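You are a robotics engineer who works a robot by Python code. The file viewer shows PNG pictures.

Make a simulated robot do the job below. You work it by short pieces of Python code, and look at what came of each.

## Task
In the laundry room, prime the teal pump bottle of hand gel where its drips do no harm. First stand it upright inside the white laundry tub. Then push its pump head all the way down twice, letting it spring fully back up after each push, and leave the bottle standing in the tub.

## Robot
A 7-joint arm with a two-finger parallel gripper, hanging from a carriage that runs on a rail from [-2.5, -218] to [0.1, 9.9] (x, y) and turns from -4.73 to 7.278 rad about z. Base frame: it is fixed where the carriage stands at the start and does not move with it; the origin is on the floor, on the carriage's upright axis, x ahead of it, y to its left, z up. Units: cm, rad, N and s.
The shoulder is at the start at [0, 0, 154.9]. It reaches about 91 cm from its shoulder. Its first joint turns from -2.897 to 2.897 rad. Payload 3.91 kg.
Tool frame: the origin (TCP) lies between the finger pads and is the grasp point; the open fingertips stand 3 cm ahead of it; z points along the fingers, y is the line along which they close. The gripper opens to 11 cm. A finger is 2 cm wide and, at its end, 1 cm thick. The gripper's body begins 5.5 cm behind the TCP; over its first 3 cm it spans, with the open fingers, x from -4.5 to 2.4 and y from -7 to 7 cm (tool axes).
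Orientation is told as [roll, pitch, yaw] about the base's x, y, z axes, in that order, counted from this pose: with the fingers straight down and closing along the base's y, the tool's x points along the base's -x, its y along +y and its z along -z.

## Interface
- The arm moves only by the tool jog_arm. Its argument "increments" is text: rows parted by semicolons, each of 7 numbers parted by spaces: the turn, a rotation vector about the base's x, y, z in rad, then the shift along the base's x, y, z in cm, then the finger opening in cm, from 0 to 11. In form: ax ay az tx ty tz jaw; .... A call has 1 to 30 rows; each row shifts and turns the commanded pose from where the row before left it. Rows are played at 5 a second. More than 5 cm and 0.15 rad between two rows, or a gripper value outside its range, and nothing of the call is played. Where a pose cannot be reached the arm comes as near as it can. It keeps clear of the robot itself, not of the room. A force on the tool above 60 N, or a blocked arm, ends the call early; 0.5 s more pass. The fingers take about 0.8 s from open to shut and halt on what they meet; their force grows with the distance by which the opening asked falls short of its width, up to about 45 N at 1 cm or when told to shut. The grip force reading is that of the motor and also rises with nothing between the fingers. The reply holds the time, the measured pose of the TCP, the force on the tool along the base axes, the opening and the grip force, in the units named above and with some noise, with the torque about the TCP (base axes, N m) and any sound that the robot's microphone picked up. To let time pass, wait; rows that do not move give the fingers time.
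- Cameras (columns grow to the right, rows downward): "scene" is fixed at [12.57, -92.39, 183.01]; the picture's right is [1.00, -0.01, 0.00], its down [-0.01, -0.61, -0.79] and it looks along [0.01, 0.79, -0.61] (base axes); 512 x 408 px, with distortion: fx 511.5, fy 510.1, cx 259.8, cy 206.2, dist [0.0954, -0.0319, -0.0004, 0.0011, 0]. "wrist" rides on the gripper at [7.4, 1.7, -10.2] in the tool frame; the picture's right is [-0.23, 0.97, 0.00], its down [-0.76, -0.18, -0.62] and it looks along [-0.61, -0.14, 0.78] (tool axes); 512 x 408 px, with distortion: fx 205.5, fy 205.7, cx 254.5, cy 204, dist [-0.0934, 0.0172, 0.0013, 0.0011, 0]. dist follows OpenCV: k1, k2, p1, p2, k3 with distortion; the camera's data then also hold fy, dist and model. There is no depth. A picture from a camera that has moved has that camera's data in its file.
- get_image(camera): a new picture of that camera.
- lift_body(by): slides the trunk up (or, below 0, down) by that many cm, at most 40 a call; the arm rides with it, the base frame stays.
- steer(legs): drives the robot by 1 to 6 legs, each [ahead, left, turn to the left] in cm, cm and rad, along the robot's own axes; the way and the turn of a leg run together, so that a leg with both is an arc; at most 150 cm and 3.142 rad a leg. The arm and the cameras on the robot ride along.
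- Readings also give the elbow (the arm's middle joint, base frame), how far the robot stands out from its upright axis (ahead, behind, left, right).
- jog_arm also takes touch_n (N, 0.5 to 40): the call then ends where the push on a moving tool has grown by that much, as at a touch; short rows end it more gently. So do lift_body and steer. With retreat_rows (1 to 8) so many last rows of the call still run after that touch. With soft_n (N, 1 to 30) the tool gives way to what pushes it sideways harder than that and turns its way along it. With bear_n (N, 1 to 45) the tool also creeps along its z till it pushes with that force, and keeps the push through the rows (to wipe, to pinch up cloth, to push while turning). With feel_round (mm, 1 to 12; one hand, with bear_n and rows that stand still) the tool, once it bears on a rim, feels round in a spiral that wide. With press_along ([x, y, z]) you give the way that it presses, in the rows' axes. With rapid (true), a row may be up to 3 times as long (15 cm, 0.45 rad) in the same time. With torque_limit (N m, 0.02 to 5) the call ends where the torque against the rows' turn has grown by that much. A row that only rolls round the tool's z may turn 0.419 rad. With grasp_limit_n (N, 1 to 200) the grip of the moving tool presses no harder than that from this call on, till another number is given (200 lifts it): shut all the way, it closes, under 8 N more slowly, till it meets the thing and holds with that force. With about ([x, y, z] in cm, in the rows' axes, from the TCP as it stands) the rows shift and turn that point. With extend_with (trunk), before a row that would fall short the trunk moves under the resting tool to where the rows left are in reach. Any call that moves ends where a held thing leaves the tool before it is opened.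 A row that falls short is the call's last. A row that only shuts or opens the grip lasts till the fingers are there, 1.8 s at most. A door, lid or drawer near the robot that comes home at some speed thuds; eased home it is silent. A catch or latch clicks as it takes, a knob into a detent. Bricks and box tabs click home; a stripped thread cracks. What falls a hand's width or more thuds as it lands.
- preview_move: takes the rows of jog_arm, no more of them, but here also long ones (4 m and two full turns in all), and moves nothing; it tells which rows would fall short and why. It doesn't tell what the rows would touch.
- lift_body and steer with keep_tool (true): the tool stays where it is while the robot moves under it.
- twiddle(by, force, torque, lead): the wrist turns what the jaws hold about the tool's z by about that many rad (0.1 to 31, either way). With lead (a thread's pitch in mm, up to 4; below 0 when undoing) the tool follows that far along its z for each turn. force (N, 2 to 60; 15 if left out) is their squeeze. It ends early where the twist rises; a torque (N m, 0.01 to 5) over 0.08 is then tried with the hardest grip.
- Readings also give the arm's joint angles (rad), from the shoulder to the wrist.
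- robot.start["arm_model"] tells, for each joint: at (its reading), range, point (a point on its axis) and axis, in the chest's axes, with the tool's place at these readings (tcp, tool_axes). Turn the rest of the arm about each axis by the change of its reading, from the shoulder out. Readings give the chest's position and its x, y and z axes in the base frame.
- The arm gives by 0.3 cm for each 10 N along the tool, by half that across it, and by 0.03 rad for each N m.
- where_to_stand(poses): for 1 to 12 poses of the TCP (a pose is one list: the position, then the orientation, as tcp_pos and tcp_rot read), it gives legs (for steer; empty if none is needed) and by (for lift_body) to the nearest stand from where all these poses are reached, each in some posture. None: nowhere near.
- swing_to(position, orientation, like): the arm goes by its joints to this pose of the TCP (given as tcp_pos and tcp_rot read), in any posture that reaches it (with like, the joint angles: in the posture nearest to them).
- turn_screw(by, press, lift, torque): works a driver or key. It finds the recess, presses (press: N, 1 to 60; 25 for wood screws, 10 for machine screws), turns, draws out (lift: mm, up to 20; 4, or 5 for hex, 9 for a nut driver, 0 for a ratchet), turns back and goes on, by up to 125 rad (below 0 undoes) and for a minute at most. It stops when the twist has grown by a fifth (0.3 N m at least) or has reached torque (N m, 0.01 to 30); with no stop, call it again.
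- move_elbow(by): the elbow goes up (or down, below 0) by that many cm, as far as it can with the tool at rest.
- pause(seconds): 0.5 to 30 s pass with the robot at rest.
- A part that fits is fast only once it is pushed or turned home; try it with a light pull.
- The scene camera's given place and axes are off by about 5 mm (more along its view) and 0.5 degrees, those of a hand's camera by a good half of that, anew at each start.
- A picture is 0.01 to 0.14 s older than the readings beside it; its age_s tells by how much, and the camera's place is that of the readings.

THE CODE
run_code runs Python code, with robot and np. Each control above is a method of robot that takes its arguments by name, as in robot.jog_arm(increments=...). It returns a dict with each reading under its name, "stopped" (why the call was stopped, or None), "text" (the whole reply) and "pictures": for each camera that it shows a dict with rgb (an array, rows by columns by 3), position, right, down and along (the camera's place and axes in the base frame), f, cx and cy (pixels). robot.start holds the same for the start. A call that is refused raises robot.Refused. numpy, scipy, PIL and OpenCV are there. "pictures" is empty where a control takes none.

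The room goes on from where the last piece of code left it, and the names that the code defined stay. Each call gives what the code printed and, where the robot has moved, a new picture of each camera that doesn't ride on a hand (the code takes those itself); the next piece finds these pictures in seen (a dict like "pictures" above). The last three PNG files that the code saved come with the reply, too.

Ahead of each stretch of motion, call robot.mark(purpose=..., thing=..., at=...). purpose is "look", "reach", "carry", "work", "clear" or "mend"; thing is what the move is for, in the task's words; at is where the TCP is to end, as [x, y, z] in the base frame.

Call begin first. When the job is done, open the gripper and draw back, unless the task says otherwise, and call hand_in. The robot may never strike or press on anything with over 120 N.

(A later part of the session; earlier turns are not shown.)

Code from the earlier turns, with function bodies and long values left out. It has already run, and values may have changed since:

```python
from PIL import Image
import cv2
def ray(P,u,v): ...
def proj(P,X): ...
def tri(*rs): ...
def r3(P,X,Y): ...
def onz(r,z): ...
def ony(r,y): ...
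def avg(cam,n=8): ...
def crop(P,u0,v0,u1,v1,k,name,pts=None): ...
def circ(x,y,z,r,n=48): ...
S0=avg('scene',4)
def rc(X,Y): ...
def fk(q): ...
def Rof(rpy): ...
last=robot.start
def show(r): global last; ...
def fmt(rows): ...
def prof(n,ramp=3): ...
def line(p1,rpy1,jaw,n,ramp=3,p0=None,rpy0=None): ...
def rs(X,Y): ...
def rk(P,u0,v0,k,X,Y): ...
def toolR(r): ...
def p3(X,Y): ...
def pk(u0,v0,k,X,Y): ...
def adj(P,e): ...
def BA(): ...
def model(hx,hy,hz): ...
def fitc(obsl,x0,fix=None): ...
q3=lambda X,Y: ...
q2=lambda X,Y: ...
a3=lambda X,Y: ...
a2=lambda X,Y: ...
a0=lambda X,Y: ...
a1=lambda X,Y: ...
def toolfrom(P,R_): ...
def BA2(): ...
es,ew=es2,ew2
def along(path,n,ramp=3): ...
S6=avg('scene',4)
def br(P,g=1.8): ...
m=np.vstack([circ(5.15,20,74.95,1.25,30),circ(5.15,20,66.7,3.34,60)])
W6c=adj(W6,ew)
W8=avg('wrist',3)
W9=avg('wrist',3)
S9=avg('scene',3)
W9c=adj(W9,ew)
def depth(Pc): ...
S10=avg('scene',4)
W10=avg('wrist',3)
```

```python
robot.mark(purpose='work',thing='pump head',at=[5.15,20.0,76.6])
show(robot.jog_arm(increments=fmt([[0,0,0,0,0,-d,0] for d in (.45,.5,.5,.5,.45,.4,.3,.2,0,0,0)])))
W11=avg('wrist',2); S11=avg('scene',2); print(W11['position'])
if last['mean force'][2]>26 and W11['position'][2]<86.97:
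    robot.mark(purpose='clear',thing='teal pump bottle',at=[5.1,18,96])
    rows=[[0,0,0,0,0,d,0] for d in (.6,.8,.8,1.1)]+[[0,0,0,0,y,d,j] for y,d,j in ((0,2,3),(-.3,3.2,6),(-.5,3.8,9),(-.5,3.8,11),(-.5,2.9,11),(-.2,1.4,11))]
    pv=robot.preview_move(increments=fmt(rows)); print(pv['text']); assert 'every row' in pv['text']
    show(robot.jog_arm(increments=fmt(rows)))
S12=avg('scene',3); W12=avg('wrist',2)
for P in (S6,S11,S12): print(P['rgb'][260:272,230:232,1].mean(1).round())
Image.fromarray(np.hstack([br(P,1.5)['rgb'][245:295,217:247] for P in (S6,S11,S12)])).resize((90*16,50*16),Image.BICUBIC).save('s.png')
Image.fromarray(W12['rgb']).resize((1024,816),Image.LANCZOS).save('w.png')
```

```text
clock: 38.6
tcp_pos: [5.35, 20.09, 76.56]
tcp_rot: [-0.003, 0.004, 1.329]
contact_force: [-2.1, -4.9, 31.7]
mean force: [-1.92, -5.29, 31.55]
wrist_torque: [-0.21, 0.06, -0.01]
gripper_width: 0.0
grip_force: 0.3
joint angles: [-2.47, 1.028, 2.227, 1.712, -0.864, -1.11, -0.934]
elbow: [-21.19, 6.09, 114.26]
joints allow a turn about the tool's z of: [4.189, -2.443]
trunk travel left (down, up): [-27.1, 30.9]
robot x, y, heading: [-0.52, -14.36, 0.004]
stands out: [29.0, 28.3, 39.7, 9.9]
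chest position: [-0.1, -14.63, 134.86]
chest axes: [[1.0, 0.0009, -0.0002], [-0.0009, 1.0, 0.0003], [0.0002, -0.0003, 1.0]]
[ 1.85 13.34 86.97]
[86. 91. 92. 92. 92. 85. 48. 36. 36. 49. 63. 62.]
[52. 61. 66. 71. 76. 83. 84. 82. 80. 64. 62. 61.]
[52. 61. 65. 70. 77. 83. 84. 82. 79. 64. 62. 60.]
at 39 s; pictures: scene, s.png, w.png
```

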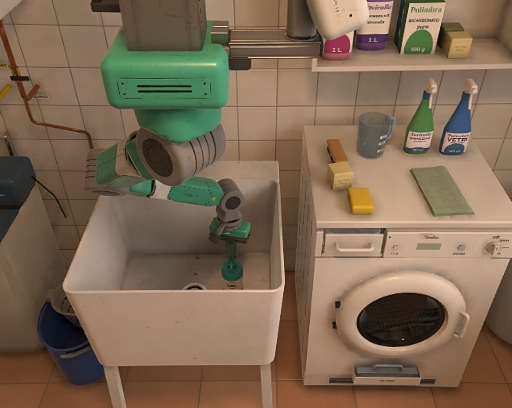

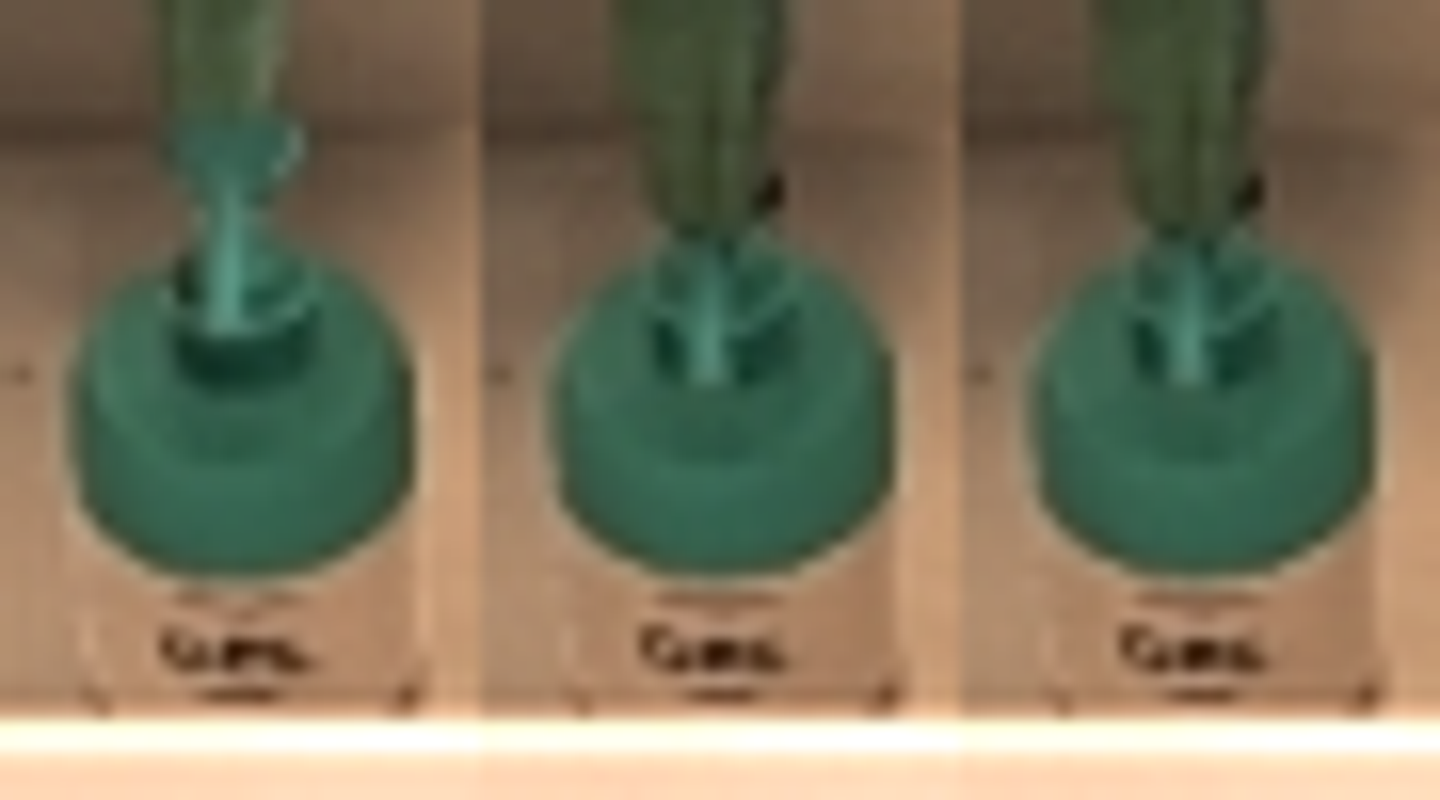

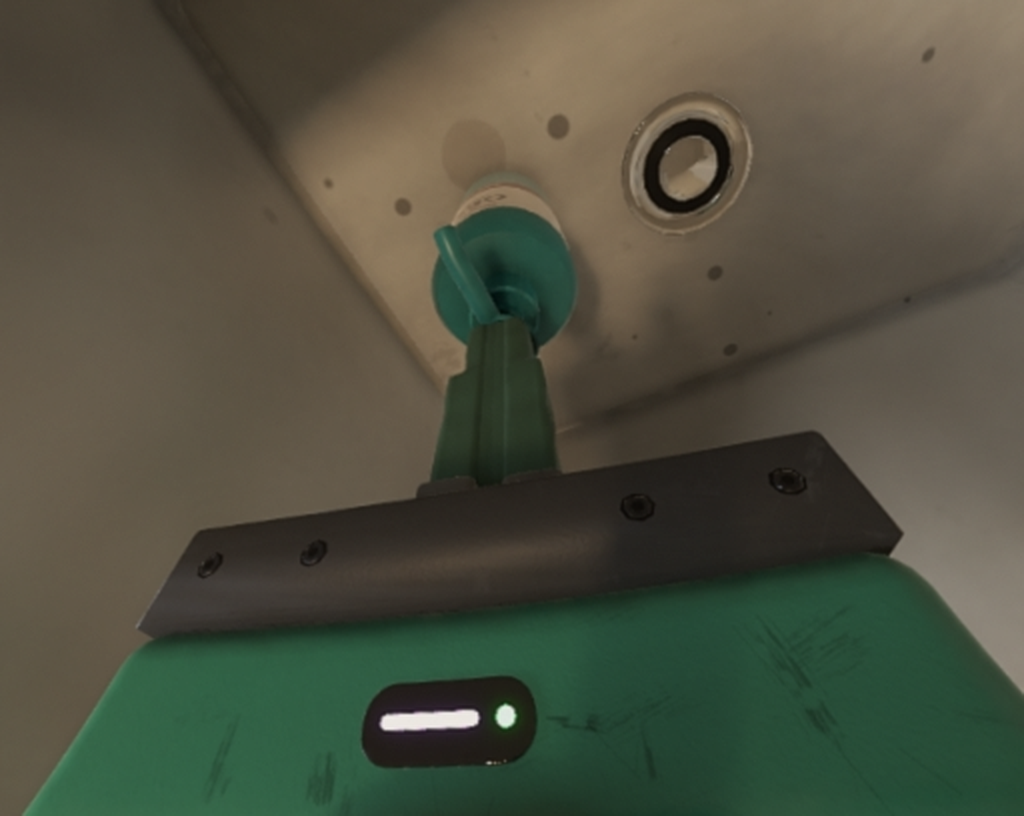

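```python
robot.mark(purpose='clear',thing='teal pump bottle',at=[5.1,18,96])
rows=[[0,0,0,0,0,d,0] for d in (.6,.8,.8,1.1)]+[[0,0,0,0,y,d,j] for y,d,j in ((0,2,3),(-.3,3.2,6),(-.5,3.8,9),(-.5,3.8,11),(-.5,2.9,11),(-.2,1.4,11))]
pv=robot.preview_move(increments=fmt(rows)); print(pv['text']); assert 'every row' in pv['text']
show(robot.jog_arm(increments=fmt(rows)))
S12=avg('scene',3); W12=avg('wrist',2)
for P in (S6,S12): print(P['rgb'][260:272,230:232,1].mean(1).round())
Image.fromarray(np.hstack([br(P,1.5)['rgb'][245:295,217:247] for P in (S6,S12)])).resize((60*16,50*16),Image.BICUBIC).save('s.png')
Image.fromarray(W12['rgb']).resize((1024,816),Image.LANCZOS).save('w.png')
Image.fromarray(np.hstack([S0['rgb'],S12['rgb']])).resize((1536,612),Image.LANCZOS).save('c.png')
```

```text
every row is in reach
clock: 41.1
tcp_pos: [5.25, 17.79, 95.86]
tcp_rot: [-0.002, -0.005, 1.332]
contact_force: [0.3, 0.4, -0.5]
wrist_torque: [-0.01, 0.01, -0.03]
gripper_width: 11.01
grip_force: 0.0
joint angles: [-2.574, 1.293, 2.012, 2.231, -1.073, -1.41, -1.089]
elbow: [-26.96, 6.65, 123.8]
joints allow a turn about the tool's z of: [4.538, -2.269]
trunk travel left (down, up): [-27.1, 30.9]
robot x, y, heading: [-0.52, -14.36, 0.004]
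stands out: [29.0, 33.4, 37.1, 9.8]
chest position: [-0.08, -14.65, 134.87]
chest axes: [[1.0, 0.0009, 0.0], [-0.0009, 1.0, 0.0001], [0.0, -0.0001, 1.0]]
[86. 91. 92. 92. 92. 85. 48. 36. 36. 49. 63. 62.]
[91. 94. 96. 94. 94. 84. 48. 50. 32. 48. 64. 62.]
at 41 s; pictures: scene, s.png, w.png, c.png
```

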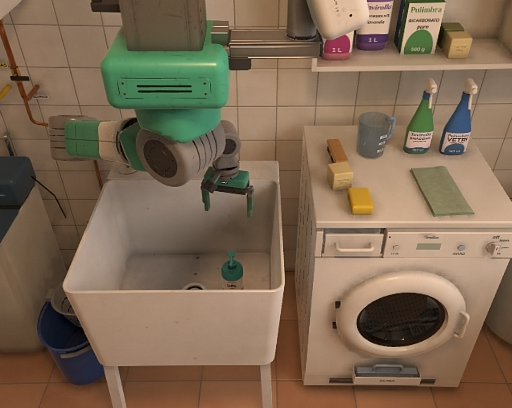

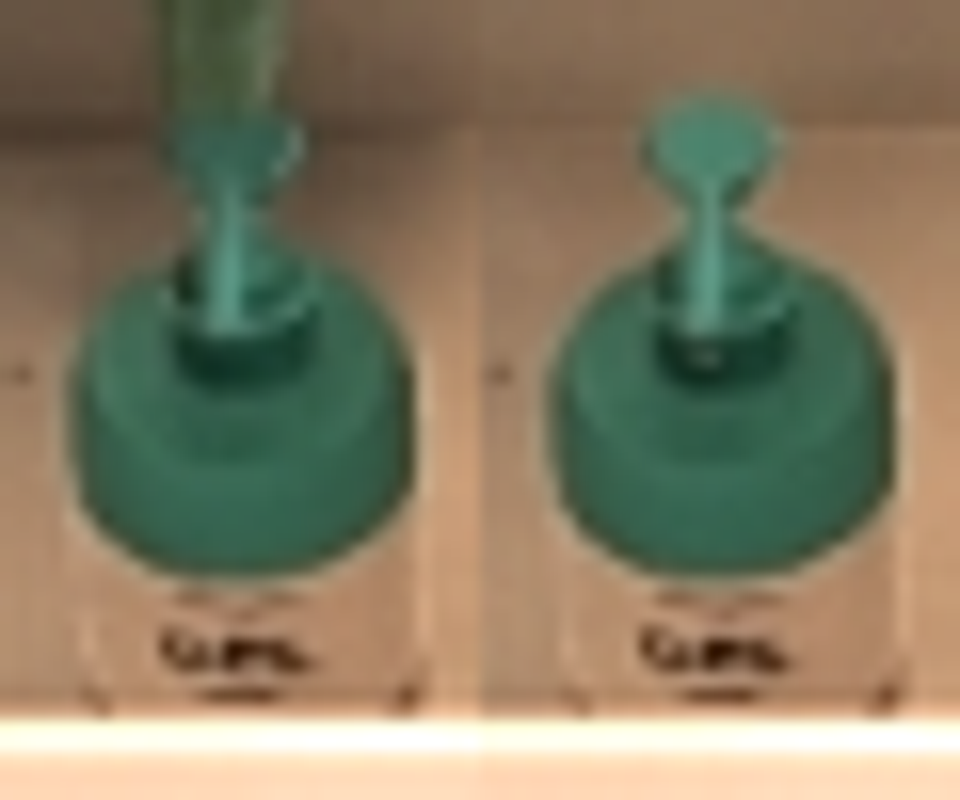

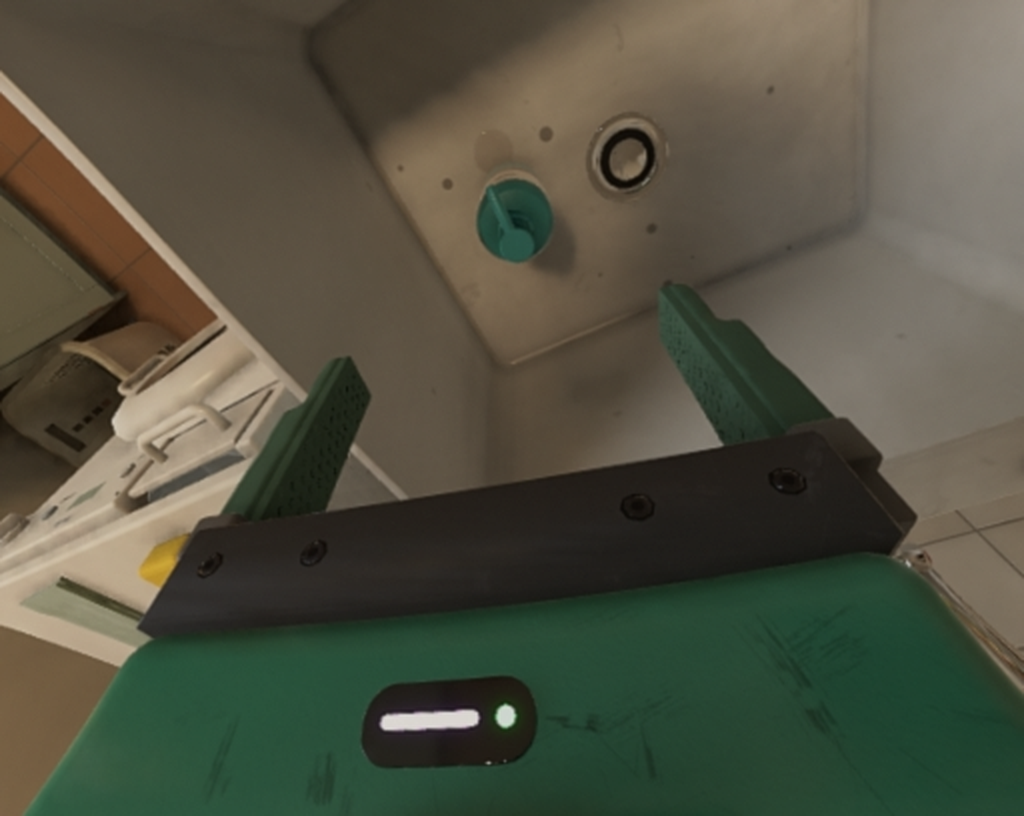

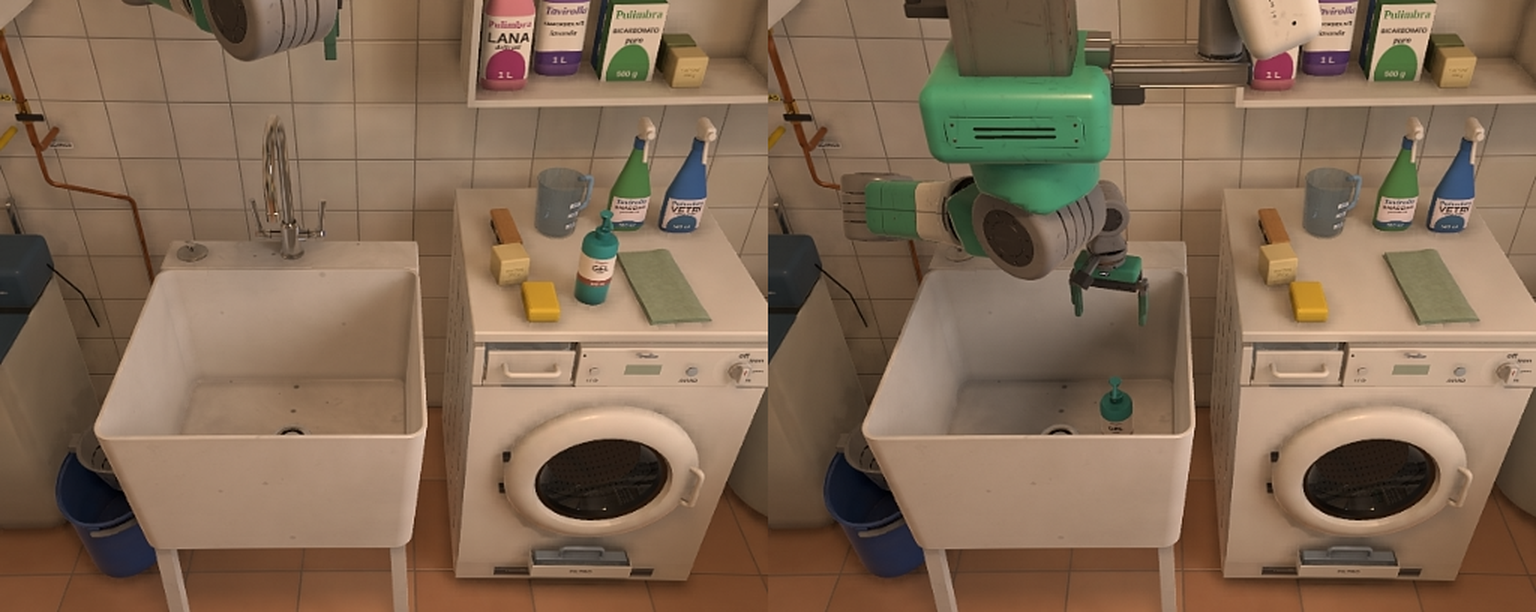

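Request:
hand_in()

```text
Handed in.
```

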